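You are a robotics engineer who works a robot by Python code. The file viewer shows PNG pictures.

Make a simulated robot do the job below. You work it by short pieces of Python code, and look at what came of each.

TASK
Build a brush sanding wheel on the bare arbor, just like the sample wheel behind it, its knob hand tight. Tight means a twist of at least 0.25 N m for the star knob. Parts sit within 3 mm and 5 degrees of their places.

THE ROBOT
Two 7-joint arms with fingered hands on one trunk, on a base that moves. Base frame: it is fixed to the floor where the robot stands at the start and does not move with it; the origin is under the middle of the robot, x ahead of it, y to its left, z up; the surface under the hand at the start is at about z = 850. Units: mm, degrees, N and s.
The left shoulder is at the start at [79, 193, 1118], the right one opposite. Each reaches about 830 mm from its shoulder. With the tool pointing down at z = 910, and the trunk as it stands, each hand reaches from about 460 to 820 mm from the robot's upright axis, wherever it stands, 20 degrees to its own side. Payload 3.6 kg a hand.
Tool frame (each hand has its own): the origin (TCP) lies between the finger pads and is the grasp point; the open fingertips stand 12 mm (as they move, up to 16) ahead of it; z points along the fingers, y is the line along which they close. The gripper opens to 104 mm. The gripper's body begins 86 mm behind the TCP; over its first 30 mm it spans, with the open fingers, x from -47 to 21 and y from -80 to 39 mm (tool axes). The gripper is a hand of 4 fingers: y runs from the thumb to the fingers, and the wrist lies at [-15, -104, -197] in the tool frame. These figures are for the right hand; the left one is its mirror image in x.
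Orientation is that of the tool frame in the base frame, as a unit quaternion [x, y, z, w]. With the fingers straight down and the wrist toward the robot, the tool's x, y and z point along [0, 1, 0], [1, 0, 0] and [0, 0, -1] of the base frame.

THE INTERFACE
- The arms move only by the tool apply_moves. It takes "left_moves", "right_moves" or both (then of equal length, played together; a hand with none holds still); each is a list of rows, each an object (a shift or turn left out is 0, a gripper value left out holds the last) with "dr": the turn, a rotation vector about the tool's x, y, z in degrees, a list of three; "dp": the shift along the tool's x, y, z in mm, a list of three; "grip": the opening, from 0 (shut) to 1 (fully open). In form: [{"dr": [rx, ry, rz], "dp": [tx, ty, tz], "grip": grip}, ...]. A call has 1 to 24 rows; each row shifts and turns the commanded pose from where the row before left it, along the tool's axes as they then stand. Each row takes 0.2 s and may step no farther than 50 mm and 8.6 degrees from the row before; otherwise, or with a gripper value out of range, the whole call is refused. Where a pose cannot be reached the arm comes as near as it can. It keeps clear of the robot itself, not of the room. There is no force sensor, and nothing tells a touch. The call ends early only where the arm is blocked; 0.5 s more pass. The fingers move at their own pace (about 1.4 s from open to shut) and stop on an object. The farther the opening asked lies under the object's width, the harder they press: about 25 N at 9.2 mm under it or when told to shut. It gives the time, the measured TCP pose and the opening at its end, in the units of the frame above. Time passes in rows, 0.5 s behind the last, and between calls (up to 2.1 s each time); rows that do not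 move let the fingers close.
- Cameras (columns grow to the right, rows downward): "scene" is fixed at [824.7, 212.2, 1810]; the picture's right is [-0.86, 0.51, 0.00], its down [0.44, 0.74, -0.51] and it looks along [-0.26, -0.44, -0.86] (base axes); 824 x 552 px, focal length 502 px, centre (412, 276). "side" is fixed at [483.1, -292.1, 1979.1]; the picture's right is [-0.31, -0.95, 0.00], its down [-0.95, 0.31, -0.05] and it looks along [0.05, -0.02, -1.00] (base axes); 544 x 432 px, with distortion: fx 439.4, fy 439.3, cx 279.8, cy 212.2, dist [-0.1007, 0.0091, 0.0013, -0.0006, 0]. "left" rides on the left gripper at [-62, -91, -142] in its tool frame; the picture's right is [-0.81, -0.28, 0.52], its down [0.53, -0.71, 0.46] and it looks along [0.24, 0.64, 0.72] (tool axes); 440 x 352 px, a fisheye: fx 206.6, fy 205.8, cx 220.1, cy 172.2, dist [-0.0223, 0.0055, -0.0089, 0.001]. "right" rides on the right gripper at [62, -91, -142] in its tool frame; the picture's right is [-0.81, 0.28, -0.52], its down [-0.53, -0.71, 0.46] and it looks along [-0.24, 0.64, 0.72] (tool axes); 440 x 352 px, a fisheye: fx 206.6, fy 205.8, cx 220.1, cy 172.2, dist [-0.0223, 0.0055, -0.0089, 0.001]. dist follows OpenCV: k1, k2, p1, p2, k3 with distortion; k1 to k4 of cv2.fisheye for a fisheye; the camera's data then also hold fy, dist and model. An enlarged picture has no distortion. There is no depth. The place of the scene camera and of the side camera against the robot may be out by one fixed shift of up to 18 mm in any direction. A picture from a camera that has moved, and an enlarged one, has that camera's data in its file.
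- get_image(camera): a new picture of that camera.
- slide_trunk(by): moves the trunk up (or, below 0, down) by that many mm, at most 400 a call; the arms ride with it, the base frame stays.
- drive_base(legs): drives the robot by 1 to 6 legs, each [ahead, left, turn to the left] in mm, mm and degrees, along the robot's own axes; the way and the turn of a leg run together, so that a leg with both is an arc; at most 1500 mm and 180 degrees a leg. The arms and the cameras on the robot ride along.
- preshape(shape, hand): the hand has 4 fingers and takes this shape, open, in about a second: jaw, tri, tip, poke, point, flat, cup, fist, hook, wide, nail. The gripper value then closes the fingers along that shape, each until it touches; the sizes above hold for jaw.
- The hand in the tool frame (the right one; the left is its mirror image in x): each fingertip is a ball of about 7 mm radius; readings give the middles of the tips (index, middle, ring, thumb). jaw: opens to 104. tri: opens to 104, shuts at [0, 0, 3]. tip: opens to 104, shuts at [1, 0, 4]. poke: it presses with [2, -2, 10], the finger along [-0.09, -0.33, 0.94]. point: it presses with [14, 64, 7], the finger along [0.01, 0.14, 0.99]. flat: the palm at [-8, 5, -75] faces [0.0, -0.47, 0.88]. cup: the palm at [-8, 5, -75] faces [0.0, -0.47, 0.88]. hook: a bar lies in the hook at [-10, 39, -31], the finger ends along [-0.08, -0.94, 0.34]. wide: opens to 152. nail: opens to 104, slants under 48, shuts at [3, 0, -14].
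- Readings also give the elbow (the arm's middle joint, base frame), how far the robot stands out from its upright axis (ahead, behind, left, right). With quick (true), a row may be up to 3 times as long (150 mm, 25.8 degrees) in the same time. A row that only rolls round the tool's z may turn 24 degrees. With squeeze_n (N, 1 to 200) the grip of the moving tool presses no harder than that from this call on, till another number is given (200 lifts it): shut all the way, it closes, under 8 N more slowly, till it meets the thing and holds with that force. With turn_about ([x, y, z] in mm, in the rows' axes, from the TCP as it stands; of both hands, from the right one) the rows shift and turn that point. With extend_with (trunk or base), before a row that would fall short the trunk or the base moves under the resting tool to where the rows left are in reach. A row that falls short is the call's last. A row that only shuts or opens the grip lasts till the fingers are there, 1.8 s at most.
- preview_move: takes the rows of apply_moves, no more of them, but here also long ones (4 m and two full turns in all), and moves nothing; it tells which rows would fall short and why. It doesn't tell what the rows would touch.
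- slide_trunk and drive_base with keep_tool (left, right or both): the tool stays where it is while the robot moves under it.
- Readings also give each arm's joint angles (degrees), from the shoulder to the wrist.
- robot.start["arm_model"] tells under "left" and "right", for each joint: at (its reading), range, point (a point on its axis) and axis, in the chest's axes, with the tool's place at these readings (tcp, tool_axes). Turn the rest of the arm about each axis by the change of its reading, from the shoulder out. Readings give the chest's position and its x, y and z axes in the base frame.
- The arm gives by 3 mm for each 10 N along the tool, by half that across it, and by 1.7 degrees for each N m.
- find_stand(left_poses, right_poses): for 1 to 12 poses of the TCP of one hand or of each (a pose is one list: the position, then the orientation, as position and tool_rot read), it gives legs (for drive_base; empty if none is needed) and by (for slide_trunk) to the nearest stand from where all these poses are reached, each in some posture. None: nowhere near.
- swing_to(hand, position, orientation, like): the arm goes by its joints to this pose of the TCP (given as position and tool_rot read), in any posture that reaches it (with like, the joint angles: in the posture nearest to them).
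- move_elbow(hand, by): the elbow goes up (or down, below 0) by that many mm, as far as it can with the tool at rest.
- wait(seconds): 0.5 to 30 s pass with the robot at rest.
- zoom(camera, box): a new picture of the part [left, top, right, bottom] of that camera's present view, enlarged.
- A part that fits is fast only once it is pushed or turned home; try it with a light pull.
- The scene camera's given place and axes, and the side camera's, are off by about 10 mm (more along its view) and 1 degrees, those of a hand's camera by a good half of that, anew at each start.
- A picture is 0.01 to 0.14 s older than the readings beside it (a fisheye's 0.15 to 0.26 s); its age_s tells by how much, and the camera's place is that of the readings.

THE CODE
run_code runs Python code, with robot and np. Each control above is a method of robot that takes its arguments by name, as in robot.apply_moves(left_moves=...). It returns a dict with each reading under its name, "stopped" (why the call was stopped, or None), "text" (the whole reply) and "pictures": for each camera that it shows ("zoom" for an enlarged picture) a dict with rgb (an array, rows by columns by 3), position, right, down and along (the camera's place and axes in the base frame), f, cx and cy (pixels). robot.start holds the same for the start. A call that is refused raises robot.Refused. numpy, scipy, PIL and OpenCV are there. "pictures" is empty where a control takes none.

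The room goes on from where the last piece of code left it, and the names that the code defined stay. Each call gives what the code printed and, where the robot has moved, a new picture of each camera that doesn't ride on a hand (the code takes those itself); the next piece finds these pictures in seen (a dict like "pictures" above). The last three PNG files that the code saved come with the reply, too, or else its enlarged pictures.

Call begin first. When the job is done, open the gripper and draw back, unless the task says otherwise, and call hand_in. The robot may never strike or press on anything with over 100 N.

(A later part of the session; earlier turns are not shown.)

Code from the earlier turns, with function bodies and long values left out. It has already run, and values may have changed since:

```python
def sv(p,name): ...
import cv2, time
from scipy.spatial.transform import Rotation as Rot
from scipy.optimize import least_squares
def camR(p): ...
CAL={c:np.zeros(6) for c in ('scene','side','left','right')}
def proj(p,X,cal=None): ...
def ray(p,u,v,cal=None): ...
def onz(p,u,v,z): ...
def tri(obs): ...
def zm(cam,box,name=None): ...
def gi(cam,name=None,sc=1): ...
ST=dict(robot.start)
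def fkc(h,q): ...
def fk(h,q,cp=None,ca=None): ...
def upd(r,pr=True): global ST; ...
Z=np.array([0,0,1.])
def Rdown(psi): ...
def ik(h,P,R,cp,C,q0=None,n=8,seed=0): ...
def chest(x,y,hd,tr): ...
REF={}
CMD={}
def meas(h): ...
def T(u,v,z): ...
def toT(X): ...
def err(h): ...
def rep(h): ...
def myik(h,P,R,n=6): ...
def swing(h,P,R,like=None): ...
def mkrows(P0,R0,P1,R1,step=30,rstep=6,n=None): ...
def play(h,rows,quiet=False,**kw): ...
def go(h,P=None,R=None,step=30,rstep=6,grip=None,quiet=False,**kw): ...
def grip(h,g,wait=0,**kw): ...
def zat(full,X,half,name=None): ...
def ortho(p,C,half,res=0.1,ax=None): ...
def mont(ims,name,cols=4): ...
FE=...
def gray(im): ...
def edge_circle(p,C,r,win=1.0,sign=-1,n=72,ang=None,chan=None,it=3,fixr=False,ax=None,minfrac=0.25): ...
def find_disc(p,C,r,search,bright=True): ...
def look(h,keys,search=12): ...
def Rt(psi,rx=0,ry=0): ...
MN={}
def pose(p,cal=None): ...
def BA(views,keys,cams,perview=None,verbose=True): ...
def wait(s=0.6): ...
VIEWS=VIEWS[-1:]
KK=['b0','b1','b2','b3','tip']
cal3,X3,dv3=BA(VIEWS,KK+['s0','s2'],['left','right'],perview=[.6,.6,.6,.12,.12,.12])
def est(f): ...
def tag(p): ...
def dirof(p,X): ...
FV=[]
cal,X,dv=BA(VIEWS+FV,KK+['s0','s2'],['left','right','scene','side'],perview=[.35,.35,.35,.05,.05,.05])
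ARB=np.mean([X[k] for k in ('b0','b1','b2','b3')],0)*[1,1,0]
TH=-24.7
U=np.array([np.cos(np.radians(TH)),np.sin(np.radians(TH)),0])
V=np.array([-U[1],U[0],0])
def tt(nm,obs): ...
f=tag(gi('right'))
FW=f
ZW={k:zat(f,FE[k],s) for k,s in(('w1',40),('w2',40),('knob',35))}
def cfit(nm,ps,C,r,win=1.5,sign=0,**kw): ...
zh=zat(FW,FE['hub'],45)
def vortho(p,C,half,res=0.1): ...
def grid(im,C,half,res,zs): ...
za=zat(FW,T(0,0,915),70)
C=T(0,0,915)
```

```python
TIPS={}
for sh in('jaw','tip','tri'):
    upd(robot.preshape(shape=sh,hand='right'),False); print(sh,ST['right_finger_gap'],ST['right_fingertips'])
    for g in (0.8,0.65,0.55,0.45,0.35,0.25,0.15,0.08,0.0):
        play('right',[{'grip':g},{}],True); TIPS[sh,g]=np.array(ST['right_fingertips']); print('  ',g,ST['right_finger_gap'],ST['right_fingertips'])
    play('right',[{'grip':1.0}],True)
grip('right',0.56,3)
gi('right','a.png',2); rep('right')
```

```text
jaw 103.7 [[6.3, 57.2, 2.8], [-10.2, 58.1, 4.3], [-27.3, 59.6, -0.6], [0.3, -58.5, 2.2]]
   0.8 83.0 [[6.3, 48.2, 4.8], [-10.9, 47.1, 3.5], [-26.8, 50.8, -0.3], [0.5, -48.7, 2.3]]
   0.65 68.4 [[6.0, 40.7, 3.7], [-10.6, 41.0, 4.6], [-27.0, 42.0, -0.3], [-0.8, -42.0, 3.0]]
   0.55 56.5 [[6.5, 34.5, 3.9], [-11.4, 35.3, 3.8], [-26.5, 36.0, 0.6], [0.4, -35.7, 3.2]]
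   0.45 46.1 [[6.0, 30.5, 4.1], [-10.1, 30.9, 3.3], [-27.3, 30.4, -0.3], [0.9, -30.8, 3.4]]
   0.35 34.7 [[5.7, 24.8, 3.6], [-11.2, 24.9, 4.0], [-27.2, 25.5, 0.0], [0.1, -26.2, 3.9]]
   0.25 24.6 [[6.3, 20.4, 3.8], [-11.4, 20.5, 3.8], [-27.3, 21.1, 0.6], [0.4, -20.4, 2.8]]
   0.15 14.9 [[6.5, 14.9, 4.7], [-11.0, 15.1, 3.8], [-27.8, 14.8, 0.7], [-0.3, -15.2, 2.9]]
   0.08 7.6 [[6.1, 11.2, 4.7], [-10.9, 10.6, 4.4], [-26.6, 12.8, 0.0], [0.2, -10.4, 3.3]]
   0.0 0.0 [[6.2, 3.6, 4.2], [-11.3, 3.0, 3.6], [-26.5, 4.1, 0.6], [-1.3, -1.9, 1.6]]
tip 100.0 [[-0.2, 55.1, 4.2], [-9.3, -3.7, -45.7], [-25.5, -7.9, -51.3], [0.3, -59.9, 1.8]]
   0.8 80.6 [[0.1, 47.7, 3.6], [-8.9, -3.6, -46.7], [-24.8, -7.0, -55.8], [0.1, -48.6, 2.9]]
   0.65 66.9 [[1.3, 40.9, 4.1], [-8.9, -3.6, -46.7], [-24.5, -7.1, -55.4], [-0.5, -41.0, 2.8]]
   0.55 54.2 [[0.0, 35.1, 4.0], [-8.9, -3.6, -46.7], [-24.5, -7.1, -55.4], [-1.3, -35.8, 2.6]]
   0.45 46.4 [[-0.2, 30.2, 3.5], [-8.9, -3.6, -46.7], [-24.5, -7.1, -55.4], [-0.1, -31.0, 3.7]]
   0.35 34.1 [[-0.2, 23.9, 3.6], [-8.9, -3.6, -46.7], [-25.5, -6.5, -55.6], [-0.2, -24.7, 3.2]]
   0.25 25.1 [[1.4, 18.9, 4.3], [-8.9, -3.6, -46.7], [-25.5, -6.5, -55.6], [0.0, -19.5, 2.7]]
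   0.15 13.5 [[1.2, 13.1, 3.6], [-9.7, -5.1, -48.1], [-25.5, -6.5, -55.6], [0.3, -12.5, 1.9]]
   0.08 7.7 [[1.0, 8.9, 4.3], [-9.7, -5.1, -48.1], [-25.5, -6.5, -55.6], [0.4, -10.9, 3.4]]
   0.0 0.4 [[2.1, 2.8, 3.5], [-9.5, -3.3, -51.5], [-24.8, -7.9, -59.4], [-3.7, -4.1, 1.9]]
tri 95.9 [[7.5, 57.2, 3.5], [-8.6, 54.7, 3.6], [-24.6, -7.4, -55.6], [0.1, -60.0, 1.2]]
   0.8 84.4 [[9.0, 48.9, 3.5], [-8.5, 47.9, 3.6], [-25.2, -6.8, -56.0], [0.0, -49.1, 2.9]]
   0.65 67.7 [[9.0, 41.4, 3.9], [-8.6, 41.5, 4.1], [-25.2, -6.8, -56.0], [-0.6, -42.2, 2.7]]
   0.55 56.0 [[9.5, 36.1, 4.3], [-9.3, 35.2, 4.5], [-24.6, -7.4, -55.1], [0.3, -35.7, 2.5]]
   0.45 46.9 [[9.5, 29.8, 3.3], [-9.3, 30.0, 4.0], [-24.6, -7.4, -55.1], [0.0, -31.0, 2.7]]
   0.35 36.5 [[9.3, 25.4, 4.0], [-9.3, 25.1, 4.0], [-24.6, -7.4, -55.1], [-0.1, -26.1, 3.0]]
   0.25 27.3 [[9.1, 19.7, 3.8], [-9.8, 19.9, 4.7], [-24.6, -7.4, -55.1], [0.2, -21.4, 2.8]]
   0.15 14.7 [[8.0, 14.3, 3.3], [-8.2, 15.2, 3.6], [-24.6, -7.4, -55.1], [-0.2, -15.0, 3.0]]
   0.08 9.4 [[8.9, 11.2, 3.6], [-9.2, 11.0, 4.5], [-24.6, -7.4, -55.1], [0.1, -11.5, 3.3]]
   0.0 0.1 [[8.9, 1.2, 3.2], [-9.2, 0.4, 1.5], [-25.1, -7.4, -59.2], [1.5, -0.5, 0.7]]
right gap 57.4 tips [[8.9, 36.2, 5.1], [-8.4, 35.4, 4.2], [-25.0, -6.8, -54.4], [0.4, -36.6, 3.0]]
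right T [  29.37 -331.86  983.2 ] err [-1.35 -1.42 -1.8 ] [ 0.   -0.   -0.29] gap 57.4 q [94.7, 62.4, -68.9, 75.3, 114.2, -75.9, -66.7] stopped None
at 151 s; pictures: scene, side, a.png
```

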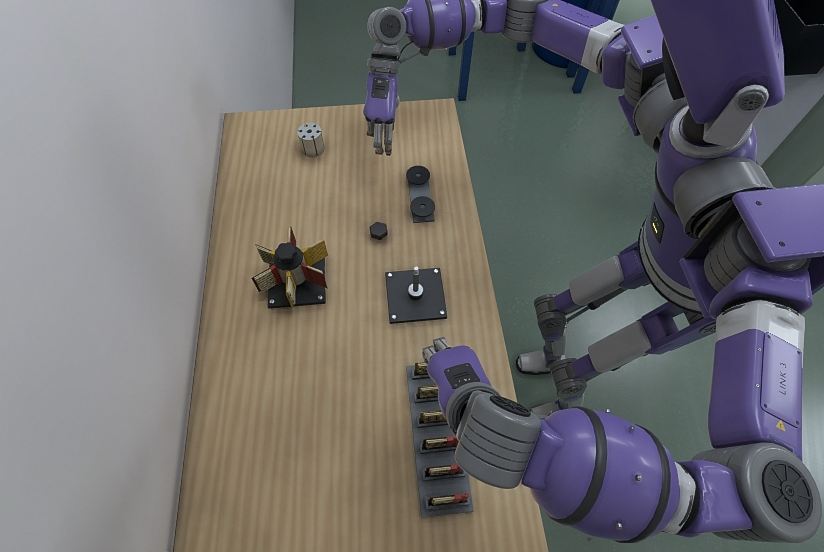

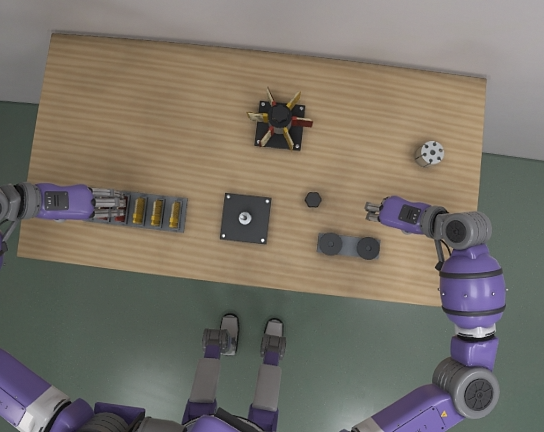

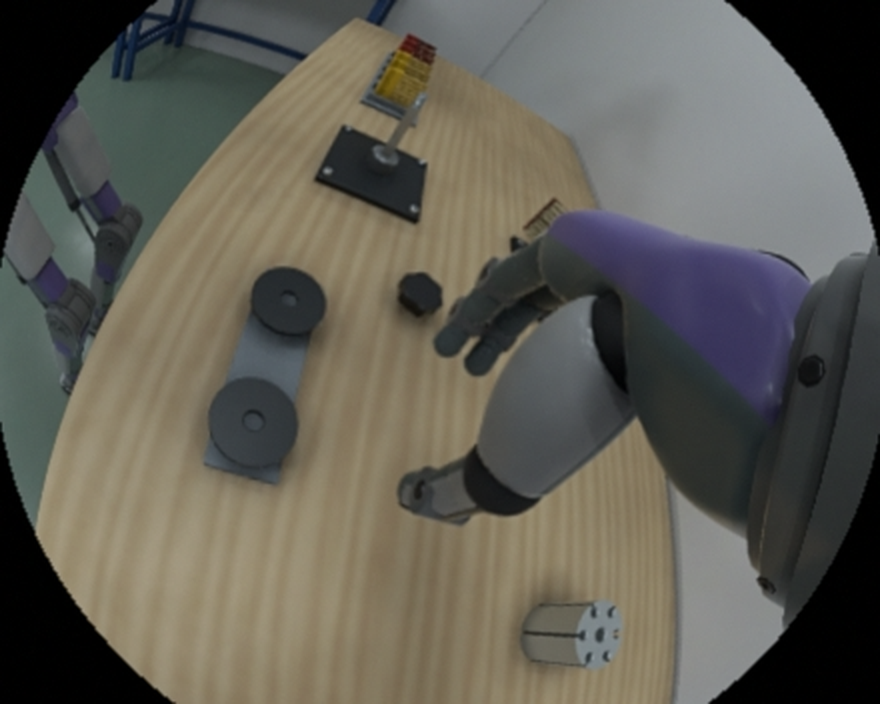

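```python
FE['w1']=T(-39.95,-222,871.5); FE['w2']=T(-40,-317.8,871.5); FE['hub']=T(214.8,-446.6,910.2)
def probe():
    f=tag(gi('right')); z=zat(f,FE['w2'],36); z['cmd']=z['cmd0']
    e=edge_circle(z,FE['w2'],28.8,2.5,0,it=2); e=edge_circle(z,e[0],e[1],0.8,0)
    P,R=CMD['right']; Pe,Re=f['cmd']
    print('cmd',toT(P),'seen shift',(toT(e[0])-toT(FE['w2']))[:2],'r',round(e[1],2),'meas-cmd',toT(meas('right')[0])-toT(P),'est-cmd',toT(Pe)-toT(P),np.degrees(Rot.from_matrix(Re@R.T).as_rotvec()))
probe()
for d in [0.5*U]*4+[-0.5*U]*3+[0*U]*2+[-3*Z]*3+[10*V,-10*V]:
    go('right',CMD['right'][0]+d,quiet=True); wait(1.0); probe()
```

```text
cmd [  30. -330.  985.] seen shift [0.24 1.34] r 28.93 meas-cmd [-0.63 -1.86 -1.8 ] est-cmd [-0.37 -1.09 -1.18] [-0.01 -0.03 -0.24]
cmd [  30.5 -330.   985. ] seen shift [-0.11  1.36] r 29.0 meas-cmd [-0.24 -0.68 -2.3 ] est-cmd [-0.57 -0.33 -1.22] [-0.03 -0.04 -0.25]
cmd [  31. -330.  985.] seen shift [0.15 0.38] r 28.93 meas-cmd [-0.86 -0.18 -2.9 ] est-cmd [-0.98  0.01 -1.51] [-0.02 -0.01 -0.27]
cmd [  31.5 -330.   985. ] seen shift [-0.36  0.47] r 28.93 meas-cmd [-0.08 -0.8  -1.5 ] est-cmd [-0.09 -0.71 -1.24] [-0.03 -0.01 -0.24]
cmd [  32. -330.  985.] seen shift [-0.76  0.15] r 28.87 meas-cmd [-0.74 -0.22 -0.7 ] est-cmd [-0.25 -0.12 -0.31] [-0.02 -0.03 -0.26]
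cmd [  31.5 -330.   985. ] seen shift [-0.22  0.02] r 28.88 meas-cmd [ 0.72  0.56 -1.1 ] est-cmd [-0.06  0.6  -0.83] [-0.01 -0.02 -0.25]
cmd [  31. -330.  985.] seen shift [-0.78  0.02] r 28.84 meas-cmd [ 1.22  0.56 -1.1 ] est-cmd [ 0.36  0.66 -0.83] [-0.01 -0.02 -0.25]
cmd [  30.5 -330.   985. ] seen shift [-0.27 -0.08] r 28.86 meas-cmd [ 0.95  0.09 -0.8 ] est-cmd [ 0.12 -0.15 -0.47] [-0.07 -0.03 -0.25]
cmd [  30.5 -330.   985. ] seen shift [-0.28 -0.09] r 28.85 meas-cmd [ 0.95  0.09 -0.8 ] est-cmd [ 0.12 -0.15 -0.47] [-0.08 -0.03 -0.25]
cmd [  30.5 -330.   985. ] seen shift [-0.28 -0.1 ] r 28.85 meas-cmd [ 0.95  0.09 -0.8 ] est-cmd [ 0.12 -0.15 -0.47] [-0.07 -0.03 -0.25]
cmd [  30.5 -330.   982. ] seen shift [-0.3  -0.33] r 28.77 meas-cmd [ 0.15  1.82 -0.1 ] est-cmd [-0.58  1.46 -0.05] [-0.01  0.01 -0.23]
cmd [  30.5 -330.   979. ] seen shift [-0.34 -0.33] r 28.74 meas-cmd [ 0.83  0.59 -0.3 ] est-cmd [ 0.08  0.43 -0.15] [ 0.01 -0.07 -0.27]
cmd [  30.5 -330.   976. ] seen shift [-0.35 -0.38] r 28.75 meas-cmd [ 0.44 -0.25  0.3 ] est-cmd [-0.2  -0.09  0.19] [-0.06 -0.   -0.24]
cmd [  30.5 -320.   976. ] seen shift [-0.33 -0.57] r 28.79 meas-cmd [-0.8   1.06 -0.3 ] est-cmd [-0.31  0.54 -0.16] [-0.03 -0.06 -0.27]
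cmd [  30.5 -330.   976. ] seen shift [ 0.13 -0.08] r 28.84 meas-cmd [ 0.62 -0.39 -0.8 ] est-cmd [-0.   -0.06 -0.37] [-0.02  0.01 -0.25]
at 172 s; pictures: scene, side, 429_zoom.png, 433_zoom.png, 437_zoom.png
```

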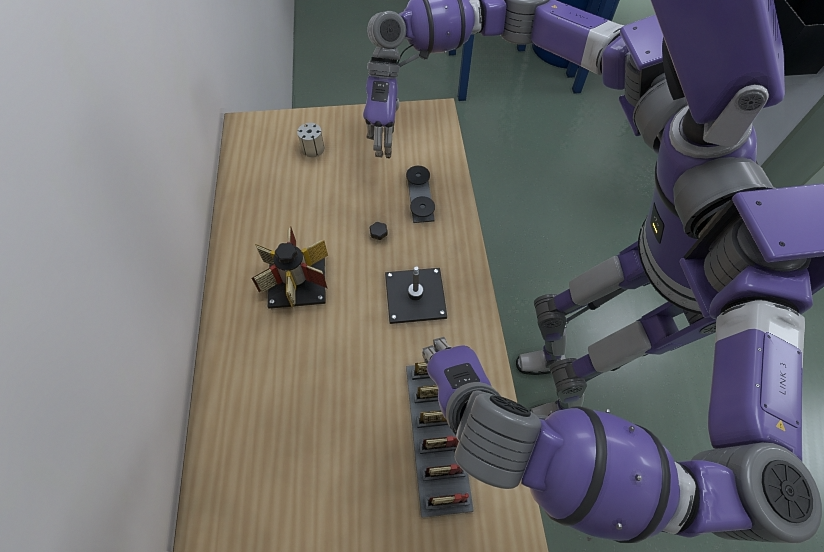

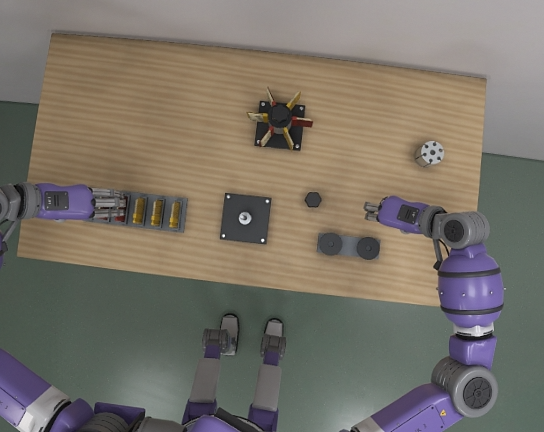

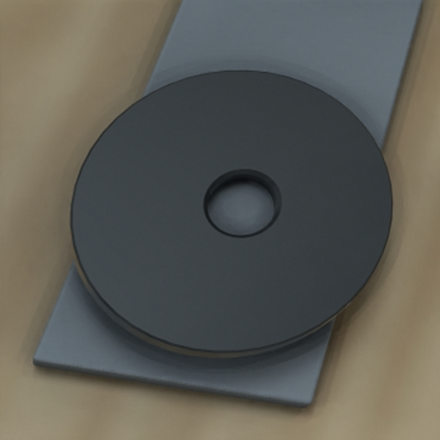

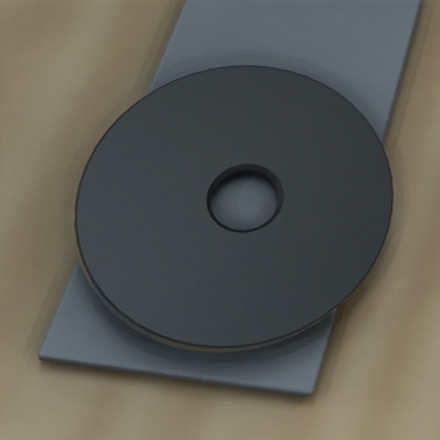

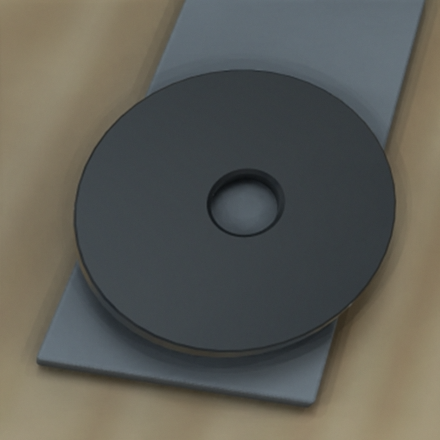

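```python
def settle(h,s=1.0):
    wait(s); f=tag(gi(h)); Pe,Re=f['cmd']; P,R=CMD[h]
    print(h,'est T',toT(Pe),'est-cmd',toT(Pe)-toT(P),np.degrees(Rot.from_matrix(Re@R.T).as_rotvec()),'gap',ST[h+'_finger_gap']); return f
go('right',T(-40,-222,950),Rt(60),grip=0.76)
go('right',T(-40,-222,895),step=15)
f=settle('right')
z=zat(f,T(-40,-222,880),60,'a.png'); print(ST['right_fingertips'])
# left hand as an observer
go('left',T(-10,150,1010),Rt(-80))
fl=settle('left'); zl=zat(fl,T(-40,-222,920),90,'b.png')
```

```text
right T [ -38.7  -223.59  950.8 ] err [ 0.52 -1.99  0.8 ] [ 0.1  -0.31 -0.07] gap 80.3 q [88.4, 70.7, -74.0, 111.9, 94.4, -51.2, -24.7] stopped None
right T [ -39.1  -220.81  894.2 ] err [ 1.32  0.71 -0.8 ] [ 0.05 -0.15  0.03] gap 80.3 q [82.1, 68.3, -76.1, 108.4, 91.0, -44.8, -27.6] stopped None
right est T [ -39.32 -221.86  894.66] est-cmd [ 0.68  0.14 -0.34] [ 0.07 -0.19  0.07] gap 80.3
[[9.2, 46.7, 3.8], [-10.3, 46.7, 3.2], [-25.0, -6.8, -54.4], [0.2, -48.3, 3.0]]
left T [  -7.41  150.4  1009.9 ] err [ 2.52 -0.72 -0.1 ] [-0.1   0.13  0.11] gap 103.8 q [105.1, 55.8, -81.1, 98.7, 110.1, -64.1, -43.1] stopped None
left est T [  -8.06  149.77 1009.68] est-cmd [ 1.94 -0.23 -0.32] [-0.15  0.11  0.18] gap 103.8
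at 178 s; pictures: scene, side, a.png, b.png
```

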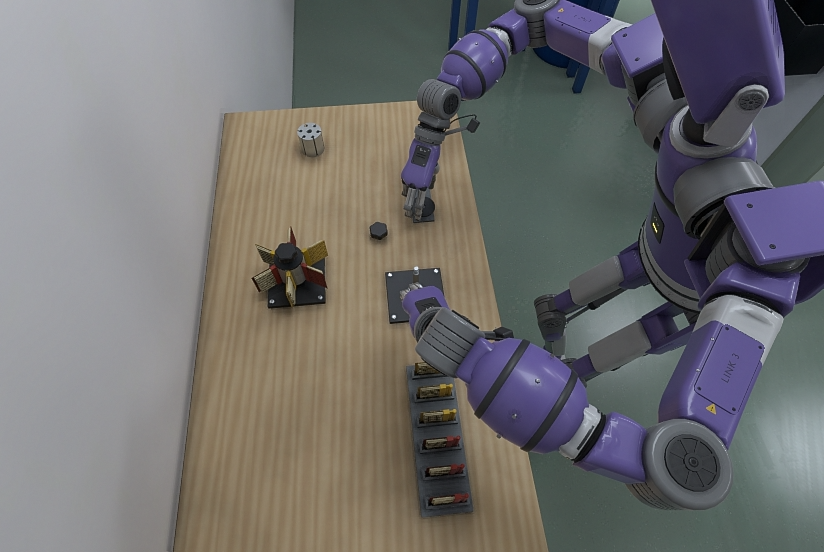

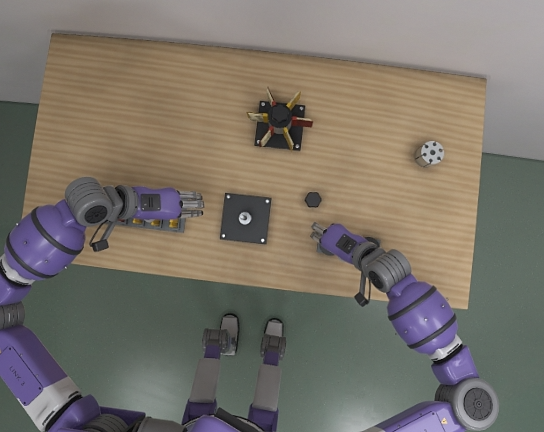

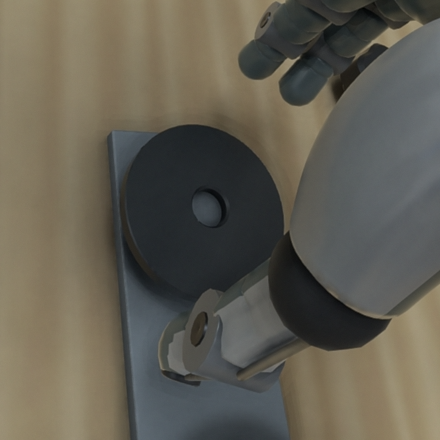

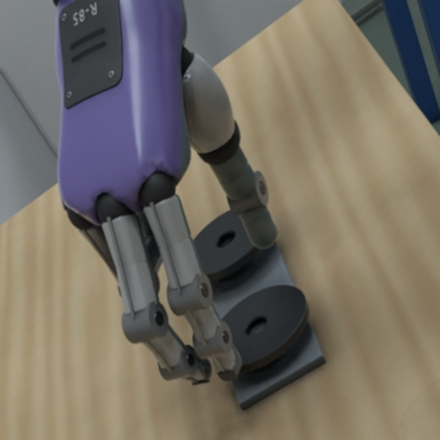

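```python
go('right',T(-40.6,-222.3,873),step=8)
f=settle('right')
grip('right',0.0,3,squeeze_n=14)
f=settle('right',0.5); z1=zat(f,T(-40,-222,872),50); zl=zat(tag(gi('left')),T(-40,-222,880),55)
go('right',CMD['right'][0]+25*Z,step=6)
f=settle('right'); z2=zat(f,T(-40,-222,897),50); zl2=zat(tag(gi('left')),T(-40,-222,895),55); print(ST['right_fingertips'])
mont([z['rgb'] for z in(z1,zl,z2,zl2)],'a.png',2)
```

```text
right T [ -40.41 -219.87  872.4 ] err [ 1.19  2.13 -0.6 ] [ 0.05 -0.15  0.03] gap 80.3 q [79.8, 67.5, -76.8, 106.9, 90.0, -42.4, -28.9] stopped None
right est T [ -41.12 -220.89  872.5 ] est-cmd [-0.52  1.41 -0.5 ] [ 0.09 -0.18  0.1 ] gap 80.3
right gap 49.1 tips [[8.5, 29.9, 4.0], [-8.7, 30.8, 4.0], [-25.4, -7.0, -59.8], [-0.3, -34.0, 2.8]]
right est T [ -41.04 -220.85  872.5 ] est-cmd [-0.44  1.45 -0.5 ] [ 0.08 -0.18  0.11] gap 48.5
right T [ -39.37 -223.57  895.7 ] err [ 0.59 -1.67 -2.3 ] [-0.   -0.26  0.03] gap 48.5 q [82.8, 68.7, -77.1, 108.5, 91.5, -44.4, -27.9] stopped None
right est T [ -40.34 -223.02  896.47] est-cmd [ 0.26 -0.72 -1.53] [ 0.07 -0.19  0.09] gap 48.5
[[8.5, 29.9, 4.0], [-8.7, 30.8, 4.0], [-24.9, -5.1, -65.6], [1.9, -35.3, 2.8]]
at 185 s; pictures: scene, side, a.png
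```

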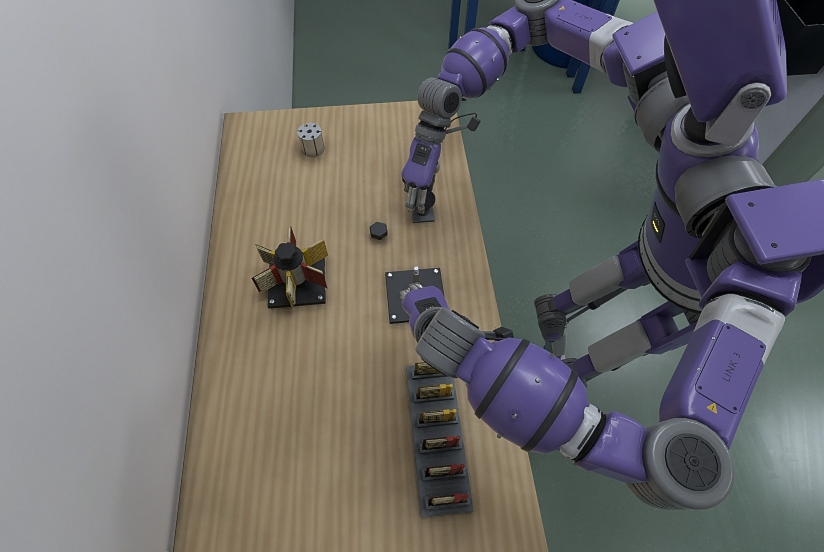

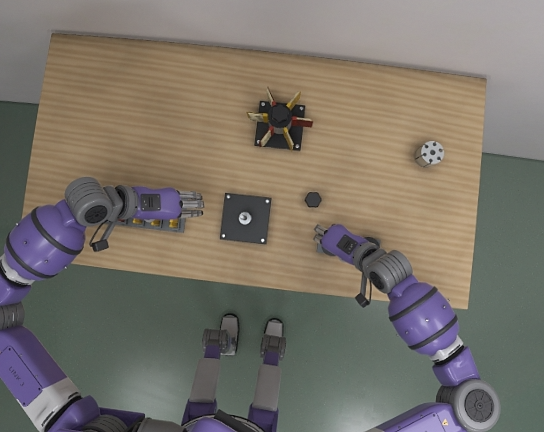

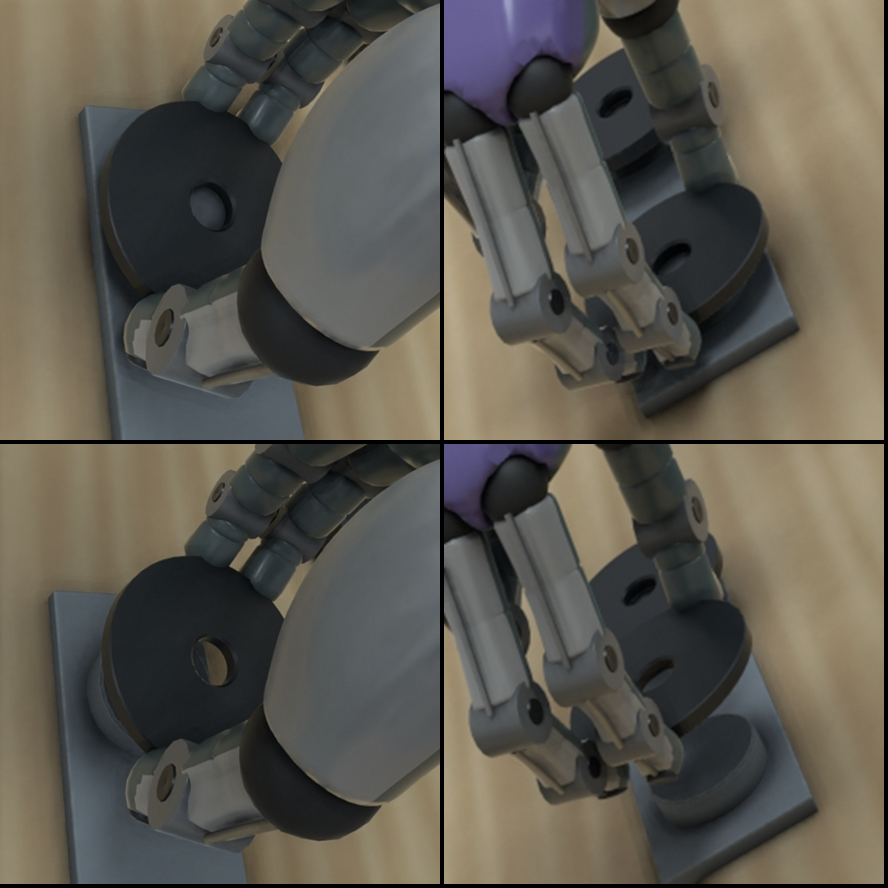

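```python
def circ(r,z=0,c=(0,0),n=60,a0=0,a1=360):
    th=np.radians(np.linspace(a0,a1,n,endpoint=False))
    return np.c_[c[0]+r*np.cos(th),c[1]+r*np.sin(th),np.full(n,float(z))],np.c_[-np.sin(th),np.cos(th),np.zeros(n)]
def seg(a,b,n=12):
    a=np.array(a,float); b=np.array(b,float); t=(np.arange(n)+.5)/n
    return a+np.outer(t,b-a),np.tile((b-a)/np.linalg.norm(b-a),(n,1))
def cat(l): return np.concatenate([a for a,b in l]),np.concatenate([b for a,b in l])
def sil(p,P,R,c,r,z0,z1,n=12,sides=(1,-1)):
    o=R.T@(pose(p)[0]-P); d=np.array([o[0]-c[0],o[1]-c[1]]); L=np.linalg.norm(d); a=np.arctan2(d[1],d[0]); b=np.arccos(r/L); out=[]
    for s in sides:
        x,y=c[0]+r*np.cos(a+s*b),c[1]+r*np.sin(a+s*b); out.append(seg([x,y,z0],[x,y,z1],n))
    return cat(out)
def edges(p,X,Tn,win,thr=1.2):
    if 'flt' not in p: p['flt']=cv2.GaussianBlur(np.sqrt(p['rgb'].astype(np.float32)+4)*16,(0,0),0.7)
    uv=proj(p,X); t=proj(p,X+0.2*Tn)-uv; t/=np.linalg.norm(t,axis=1)[:,None]+1e-9; nn=np.c_[-t[:,1],t[:,0]]
    o,R=pose(p); w=(X-o); w/=np.linalg.norm(w,axis=1)[:,None]; n3=np.cross(w,Tn); n3/=np.linalg.norm(n3,axis=1)[:,None]+1e-9
    sc=np.abs(((proj(p,X+0.2*n3)-uv)*nn).sum(1))/0.2   # px per mm
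    s=np.linspace(-win,win,41); H,W=p['rgb'].shape[:2]
    def samp(off):
        I=0
        for k in(-1.5,0,1.5):
            q=uv[:,None,:]+nn[:,None,:]*(s[None,:]*sc[:,None]+off)[...,None]+k*t[:,None,:]-0.5
            I=I+cv2.remap(p['flt'],q[...,0].astype(np.float32),q[...,1].astype(np.float32),cv2.INTER_LINEAR,borderMode=cv2.BORDER_REPLICATE)
        return I/3
    G=np.linalg.norm(samp(0.8)-samp(-0.8),axis=2)/1.6; Gw=G*np.exp(-0.5*(s/win)**2)[None,:]
    loc=np.zeros_like(G,bool); loc[:,1:-1]=(G[:,1:-1]>=G[:,:-2])&(G[:,1:-1]>=G[:,2:])
    j=(Gw*loc).argmax(1); g=(G*loc)[np.arange(len(j)),j]
    ok=(g>thr)&(uv[:,0]>3)&(uv[:,0]<W-3)&(uv[:,1]>3)&(uv[:,1]<H-3)
    return uv+nn*(s[j]*sc)[:,None],nn,sc,ok
def fitpose(ps,model,P,R,wins=(2,1.2,0.7,0.5),prior=(5,5,5,5,5,5),verbose=True):
    P0,R0=np.array(P,float),R.copy(); x=np.zeros(6); prior=np.array(prior,float)
    def pr(x): return P0+R0@x[:3],R0@Rot.from_rotvec(np.radians(x[3:])).as_matrix()
    for win in wins:
        P,R=pr(x); D=[]
        for p in ps:
            M,Tn=model(p,P,R); q,nn,sc,ok=edges(p,M@R.T+P,Tn@R.T,win); D.append((p,M[ok],q[ok],nn[ok],sc[ok],len(ok)))
        def res(x,sp=False):
            P,R=pr(x); out=[((proj(p,M@R.T+P)-q)*nn).sum(1)/sc if len(M) else np.zeros(0) for p,M,q,nn,sc,n in D]
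            return out if sp else np.concatenate(out)
        fs=max(0.12,win/5)
        def rr(x):
            r=res(x); return np.r_[np.sign(r)*np.sqrt(np.log1p((r/fs)**2)),x/prior]
        s=least_squares(rr,x,x_scale=np.minimum(prior,1)); x=s.x
    if verbose: print('   fit',[(d[0]['cam'],int((np.abs(r)<0.25).sum()),d[5],round(float(np.median(np.abs(r))),2) if len(r) else None) for d,r in zip(D,res(x,True))],'shift',x)
    return pr(x)
def over(p,model,P,R,sc=1,col=(0,255,0)):
    im=cv2.resize(p['rgb'],None,fx=sc,fy=sc,interpolation=cv2.INTER_CUBIC); M,_=model(p,P,R)
    for u,v in proj(p,M@R.T+P)*sc:
        if 0<=u<im.shape[1] and 0<=v<im.shape[0]: im[int(v),int(u)]=col; im[int(v),max(0,int(u)-1)]=col
    return im
def RT(a=0): return Rot.from_euler('z',TH+a,degrees=True).as_matrix()
def tilt(R): return np.degrees([R[:,2]@U,R[:,2]@V])
def facing(p,P,R):
    o=R.T@(pose(p)[0]-P); return np.degrees(np.arctan2(o[1],o[0]))
def m_washer(p,P,R):
    a=facing(p,P,R)
    return cat([circ(29,-0.4,n=50,a0=a+90,a1=a+270),circ(29,-4.6,n=50,a0=a-85,a1=a+85),circ(28.7,-0.1,n=40,a0=a-80,a1=a+80),circ(7,0,n=30)])
Pw,Rw=fitpose([z2,zl2],m_washer,T(-41,-225,895),RT(),wins=(3,2,1.2,.7,.5),prior=(5,5,5,5,5,.01))
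print(toT(Pw),tilt(Rw)); Ph,Rh=z2['cmd']; print('in hand',Rh.T@(Pw-Ph))
mont([over(p,m_washer,Pw,Rw,1.5) for p in(z2,zl2)],'a.png')
```

```text
fit [('right', 97, 170, 0.1), ('left', 110, 170, 0.11)] shift [ 0.93  0.31  0.45  0.61  1.1  -0.  ]
[ -40.07 -224.69  895.45] [ 1.1  -0.61]
in hand [-1.06 -1.32  1.01]
at 185 s; pictures: a.png
```

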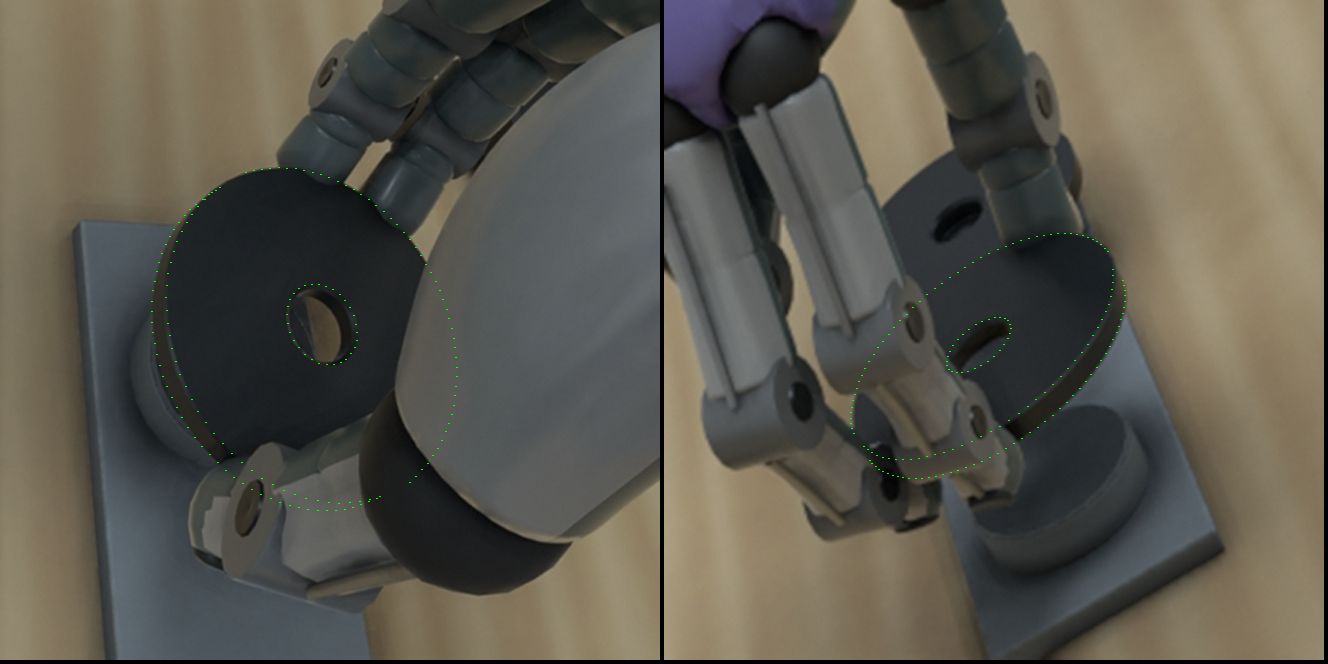

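```python
for k,(a,b) in {'b0':(1,-1),'b1':(-1,-1),'b2':(-1,1),'b3':(1,1)}.items(): FE[k]=T(50.1*a,50.1*b,863.7)
FE['tip']=T(0,0,966.2)
def anchor(f,keys=('b0','b1','b2','b3'),sig=(.5,.5,.5,.06,.06,.06),verbose=True):
    obs={}
    for k in keys:
        c=proj(f,FE[k])[0]
        if f['cam'] in('left','right') and (np.hypot(c[0]-220,c[1]-172)>200 or not(10<c[1]<342)): continue
        z=zat(f,FE[k],16); r0=4.3 if k!='tip' else 3.95
        C,sc=find_disc(z,FE[k],r0,3.5); e=edge_circle(z,C,r0,0.9)
        if e is None or sc<0.62 or e[3]<0.6: continue
        obs[k]=dirof(z,e[0])
    g=dict(f)
    def res(x):
        g['dv']=x; o,R=pose(g); out=[x/np.array(sig)]
        for k,d in obs.items():
            w=R@d; out.append(((FE[k]-o)-w*((FE[k]-o)@w))/0.15)
        return np.concatenate(out)
    s=least_squares(res,np.zeros(6),loss='soft_l1',f_scale=2); f['dv']=s.x
    if verbose: print('   anchor',f['cam'],list(obs),s.x,'maxres',round(float(np.abs(s.fun[6:]).max()*.15),2) if obs else None)
    return f
_zat=zat
def zat(full,X,half,name=None):
    z=_zat(full,X,half,name)
    if 'dv' in full: z['dv']=full['dv']
    return z
def handpose(f):
    """hand pose that goes with the (anchored) camera pose"""
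    g={k:v for k,v in f.items() if k!='dv'}; o0,R0=pose(g); o1,R1=pose(f); P,R=f['cmd']; D=R1@R0.T
    return o1+D@(P-o0),D@R
def inhand(f,Po,Ro): P,R=handpose(f); return R.T@(Po-P),R.T@Ro
def hand_for(G,Po,Ro): R=Ro@G[1].T; return Po-R@G[0],R
def upright(R):
    a=np.cross(R[:,2],Z); return Rot.from_rotvec(a).as_matrix()@R
G=inhand(z2,Pw,Rw)
go('left',T(-10,215,1000),Rt(-80))
go('right',CMD['right'][0]*[1,1,0]+1010*Z)
P,R=hand_for(G,T(0,0,1010),upright(Rw)); go('right',P,R)
P,R=hand_for(G,T(0,0,977),upright(Rw)); go('right',P,R,step=10)
def see(h,G,model,half,off=0,cams=('left','right'),wins=(2.5,1.5,.8,.5),prior=(3,3,3,3,3,.01),sc=1.5,name='a.png',keys=('b0','b1','b2','b3'),w=1.0):
    if w: wait(w)
    fs={c:anchor(tag(gi(c)),keys) for c in cams}
    Ph,Rh=handpose(fs[h]); P0=Ph+Rh@G[0]; R0=Rh@G[1]
    zs=[zat(fs[c],P0+off*Z,half) for c in cams]
    P,R=fitpose(zs,model,P0,R0,wins=wins,prior=prior)
    print('   obj',toT(P),'tilt',tilt(R),'hand',toT(Ph),'hand-cmd',toT(Ph)-toT(CMD[h][0]),'gap',ST[h+'_finger_gap'])
    mont([over(z,model,P,R,sc) for z in zs],name,2)
    return P,R,inhand(fs[h],P,R),zs
Pw,Rw,G,zs=see('right',G,m_washer,45,-5); print(G[0])
```

```text
left T [  -7.96  214.76 1000.8 ] err [ 1.75 -1.07  0.8 ] [-0.33  0.16  0.11] gap 103.8 q [101.3, 62.0, -78.4, 94.3, 114.1, -67.9, -54.3] stopped None
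right T [ -39.23 -224.83 1009.1 ] err [ 0.19 -2.87 -0.9 ] [-0.   -0.26  0.03] gap 48.2 q [92.4, 71.5, -68.5, 113.5, 98.1, -59.2, -22.3] stopped None
right T [   0.35   -0.02 1010.1 ] err [-0.13 -1.81 -0.89] [ 0.12  0.07 -0.06] gap 48.2 q [101.5, 34.5, -77.2, 105.7, 74.3, -61.9, 10.9] stopped None
right T [  0.98   1.48 977.1 ] err [ 1.07 -0.71 -0.89] [ 0.17 -0.08 -0.06] gap 48.2 q [97.9, 34.3, -78.6, 104.7, 70.8, -59.0, 10.4] stopped None
   anchor left ['b0', 'b1', 'b2', 'b3'] [ 0.02  0.32  0.21 -0.   -0.01 -0.01] maxres 0.07
   anchor right ['b0', 'b1', 'b2'] [ 0.58 -0.49  0.23 -0.05 -0.05 -0.01] maxres 0.19
   fit [('left', 113, 170, 0.11), ('right', 93, 170, 0.09)] shift [ 0.2  -0.26  0.3  -0.21  0.02  0.  ]
   obj [  2.07  -0.24 977.13] tilt [-0.03  0.1 ] hand [  1.58   1.69 977.83] hand-cmd [ 1.87  0.02 -0.16] gap 48.2
[-1.37 -1.44  0.72]
at 192 s; pictures: scene, side, a.png
```

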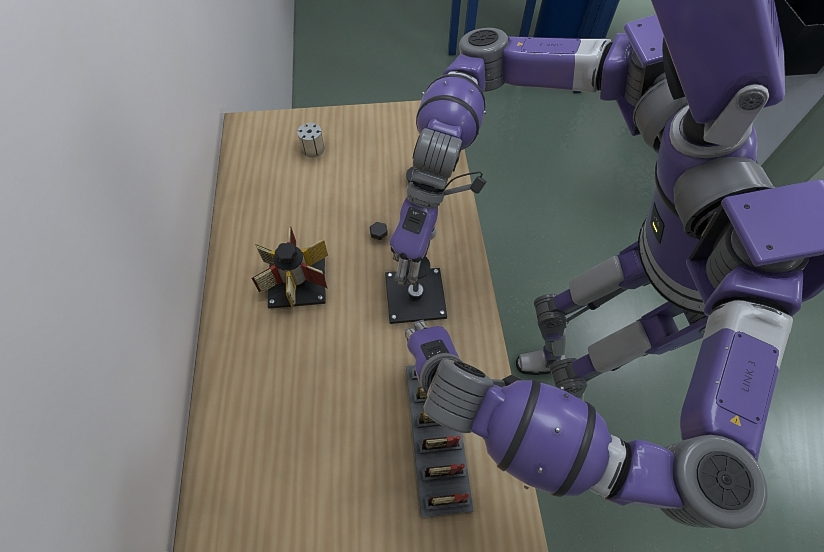

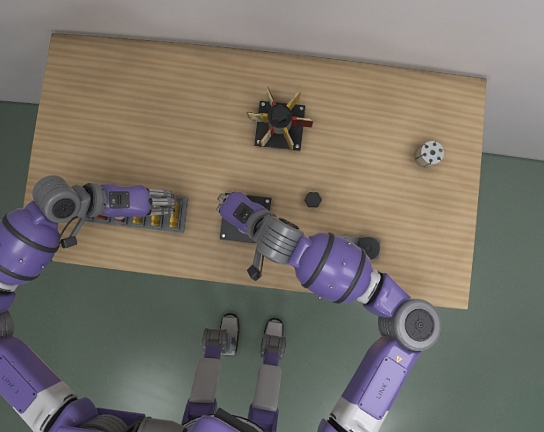

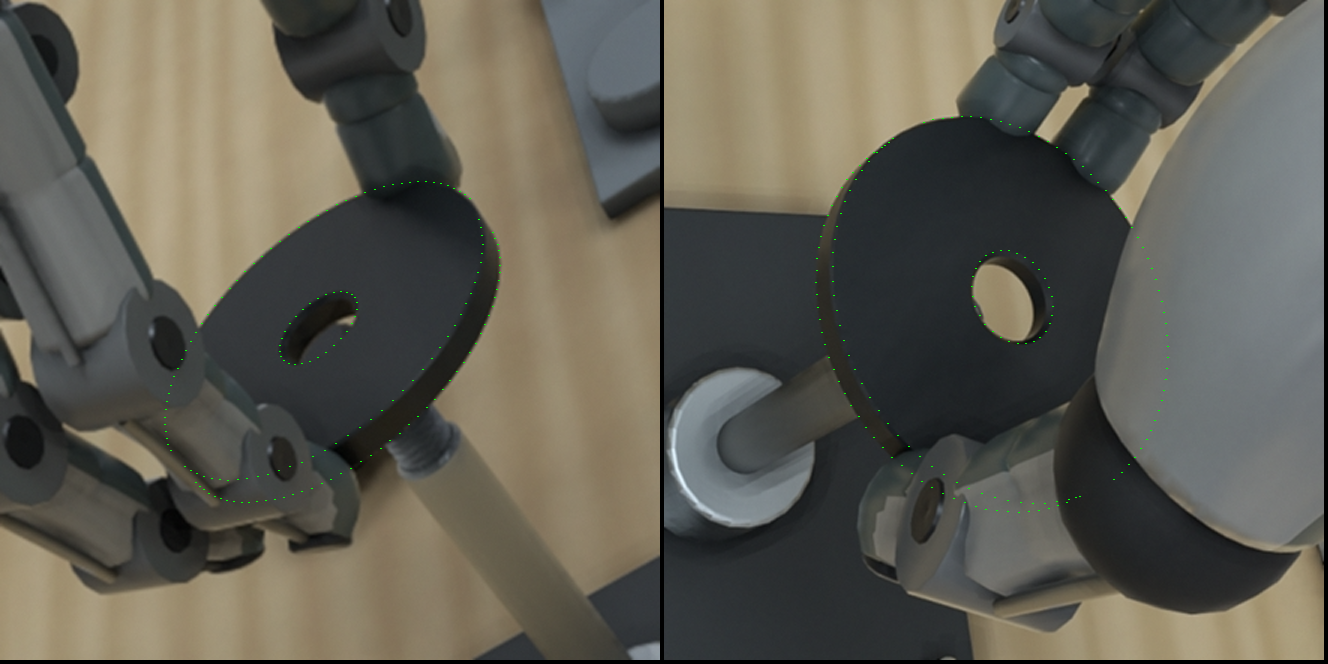

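```python
def nudge(h,d,step=5,**kw): go(h,CMD[h][0]+d[0]*U+d[1]*V+d[2]*Z,step=step,quiet=True,**kw)
nudge('right',[-2.0,0.2,-3]); Pw,Rw,G,zs=see('right',G,m_washer,45,-5)
t=toT(Pw)
if np.hypot(*t[:2])<1.2:
    nudge('right',[-t[0],-t[1],0]); nudge('right',[0,0,959-t[2]],step=3); Pw,Rw,G,zs=see('right',G,m_washer,45,-5,name='b.png')
```

```text
anchor left ['b0', 'b1', 'b2', 'b3'] [ 0.02  0.37  0.25 -0.   -0.01 -0.01] maxres 0.07
   anchor right ['b0', 'b1', 'b2'] [ 0.16 -0.15 -0.21 -0.03 -0.01  0.01] maxres 0.18
   fit [('left', 98, 170, 0.11), ('right', 91, 170, 0.11)] shift [ 0.05  0.02 -0.08 -0.2  -0.4  -0.  ]
   obj [ -0.11  -0.02 974.37] tilt [-0.42  0.27] hand [ -0.65   1.89 975.15] hand-cmd [1.64 0.02 0.16] gap 48.2
   anchor left ['b0', 'b1', 'b2', 'b3'] [ 0.01  0.37  0.27 -0.   -0.01 -0.01] maxres 0.08
   anchor right ['b0', 'b1', 'b2'] [ 0.32  0.19 -0.21 -0.01 -0.02  0.02] maxres 0.17
   fit [('left', 101, 170, 0.12), ('right', 82, 170, 0.08)] shift [-0.04 -0.02  0.01  0.31  0.47 -0.  ]
   obj [ -1.11   0.2  958.59] tilt [ 0.03 -0.02] hand [ -1.6    2.14 959.36] hand-cmd [ 0.57  0.24 -0.26] gap 48.2
at 196 s; pictures: scene, side, a.png, b.png
```

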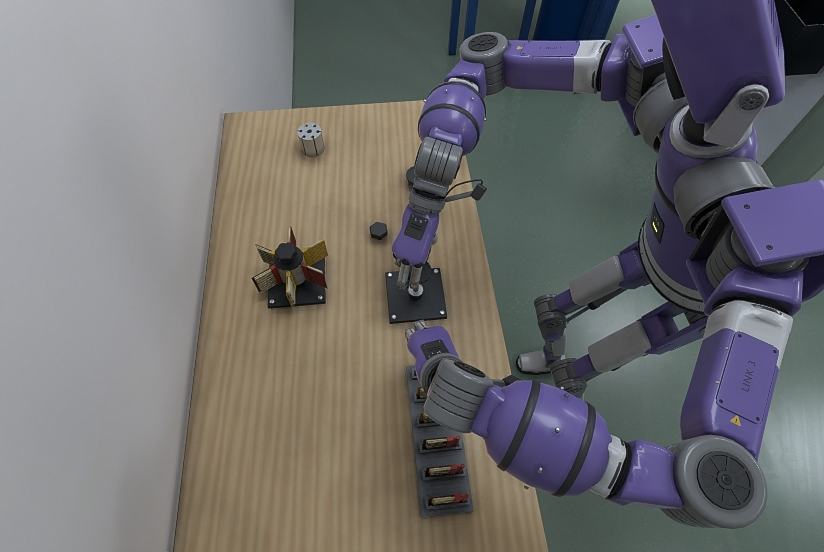

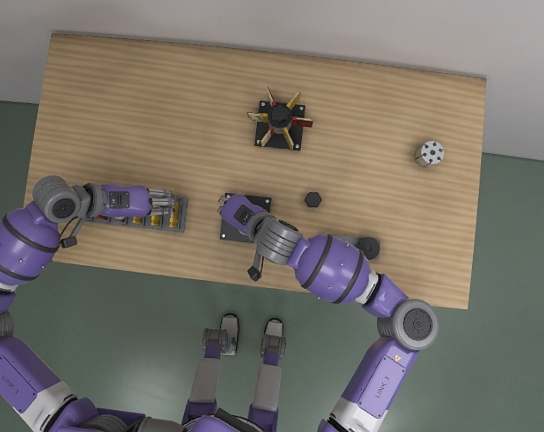

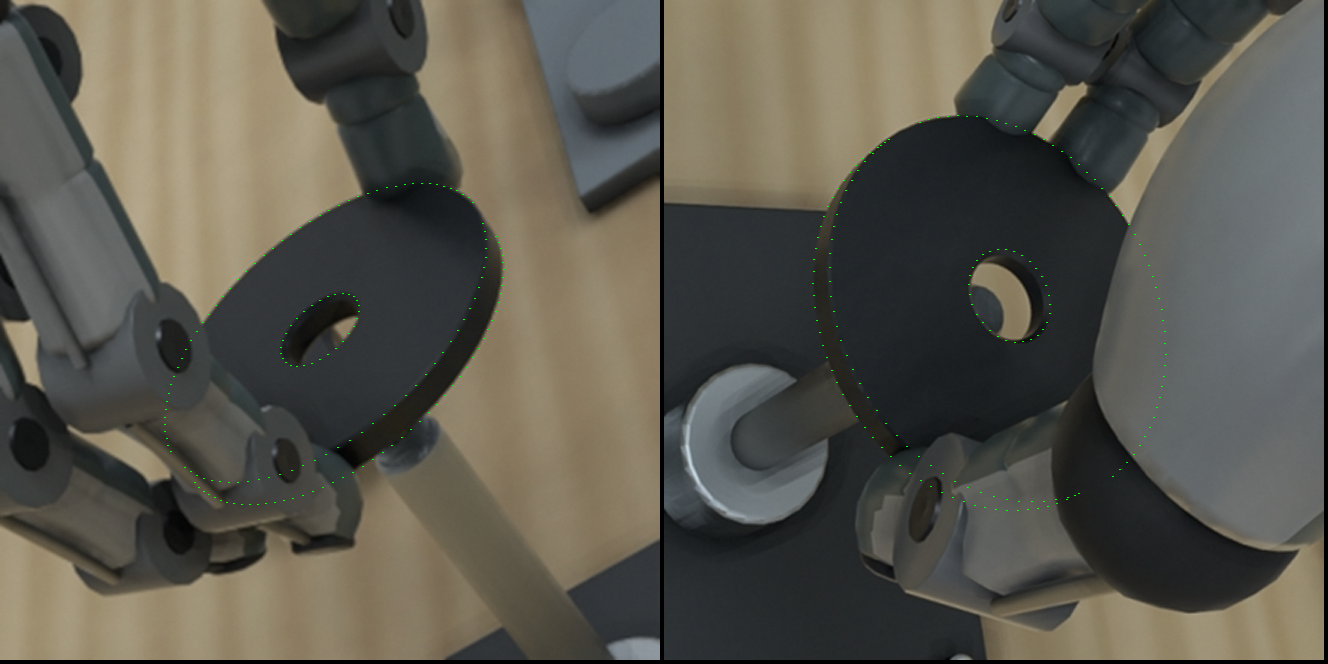

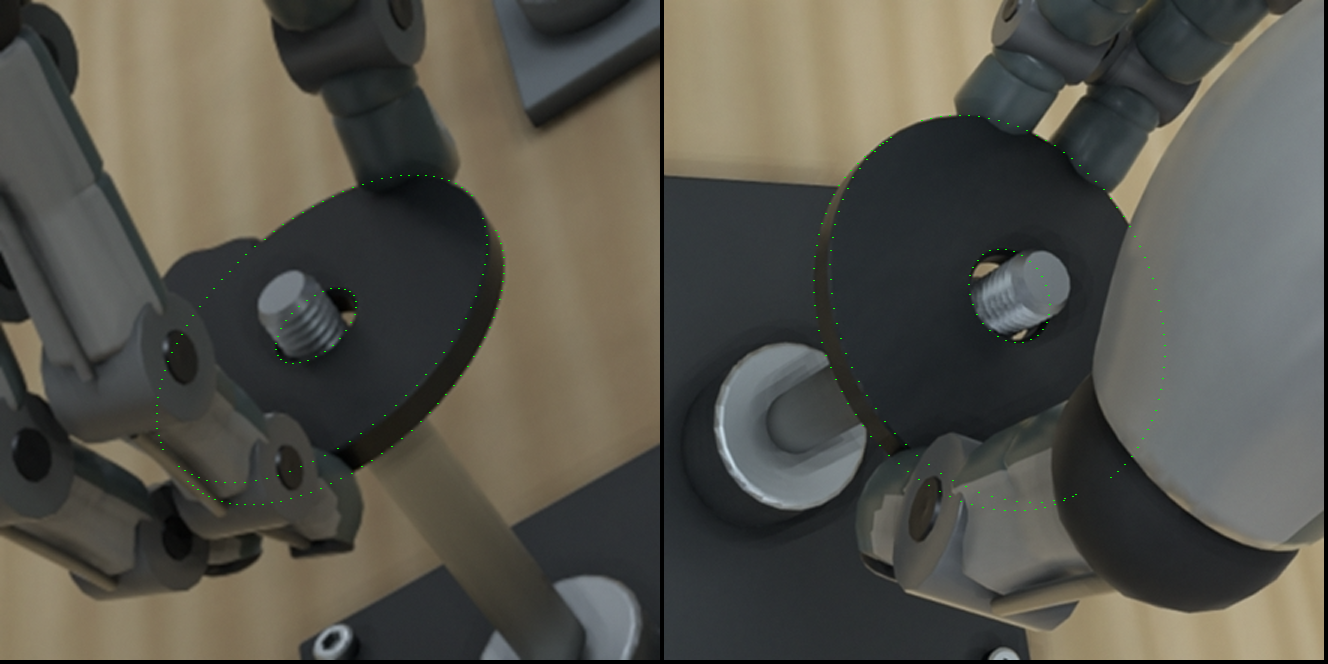

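```python
nudge('right',[1.1,-0.2,-2]); Pw,Rw,G,zs=see('right',G,m_washer,45,-5)
t=toT(Pw)
if np.hypot(*t[:2])<0.9:
    nudge('right',[-t[0]*.8,-t[1]*.8,-3]); nudge('right',[0,0,-9],step=2); Pw,Rw,G,zs=see('right',G,m_washer,45,-5,name='b.png'); print(G[0])
```

```text
anchor left ['b0', 'b1', 'b2', 'b3'] [ 0.02  0.35  0.25  0.   -0.01 -0.01] maxres 0.09
   anchor right ['b0', 'b1', 'b2'] [ 0.26 -0.44 -0.22 -0.05 -0.02 -0.  ] maxres 0.18
   fit [('left', 99, 170, 0.1), ('right', 82, 170, 0.09)] shift [ 0.02  0.02 -0.    0.02 -0.16 -0.  ]
   obj [  0.56   0.38 956.28] tilt [-0.1  -0.04] hand [  0.05   2.3  957.06] hand-cmd [ 1.13  0.6  -0.56] gap 48.2
   anchor left ['b0', 'b1', 'b2', 'b3'] [ 0.03  0.33  0.25  0.   -0.02 -0.01] maxres 0.09
   anchor right ['b0', 'b1', 'b2'] [ 0.02 -0.34 -0.13 -0.04 -0.   -0.01] maxres 0.16
   fit [('left', 111, 170, 0.08), ('right', 90, 170, 0.11)] shift [-0.08 -0.03  0.05 -0.05  0.15 -0.  ]
   obj [  0.09  -0.25 944.67] tilt [0.07 0.02] hand [ -0.35   1.7  945.4 ] hand-cmd [ 1.18  0.3  -0.22] gap 48.2
[-1.33 -1.48  0.75]
at 201 s; pictures: scene, side, a.png, b.png
```

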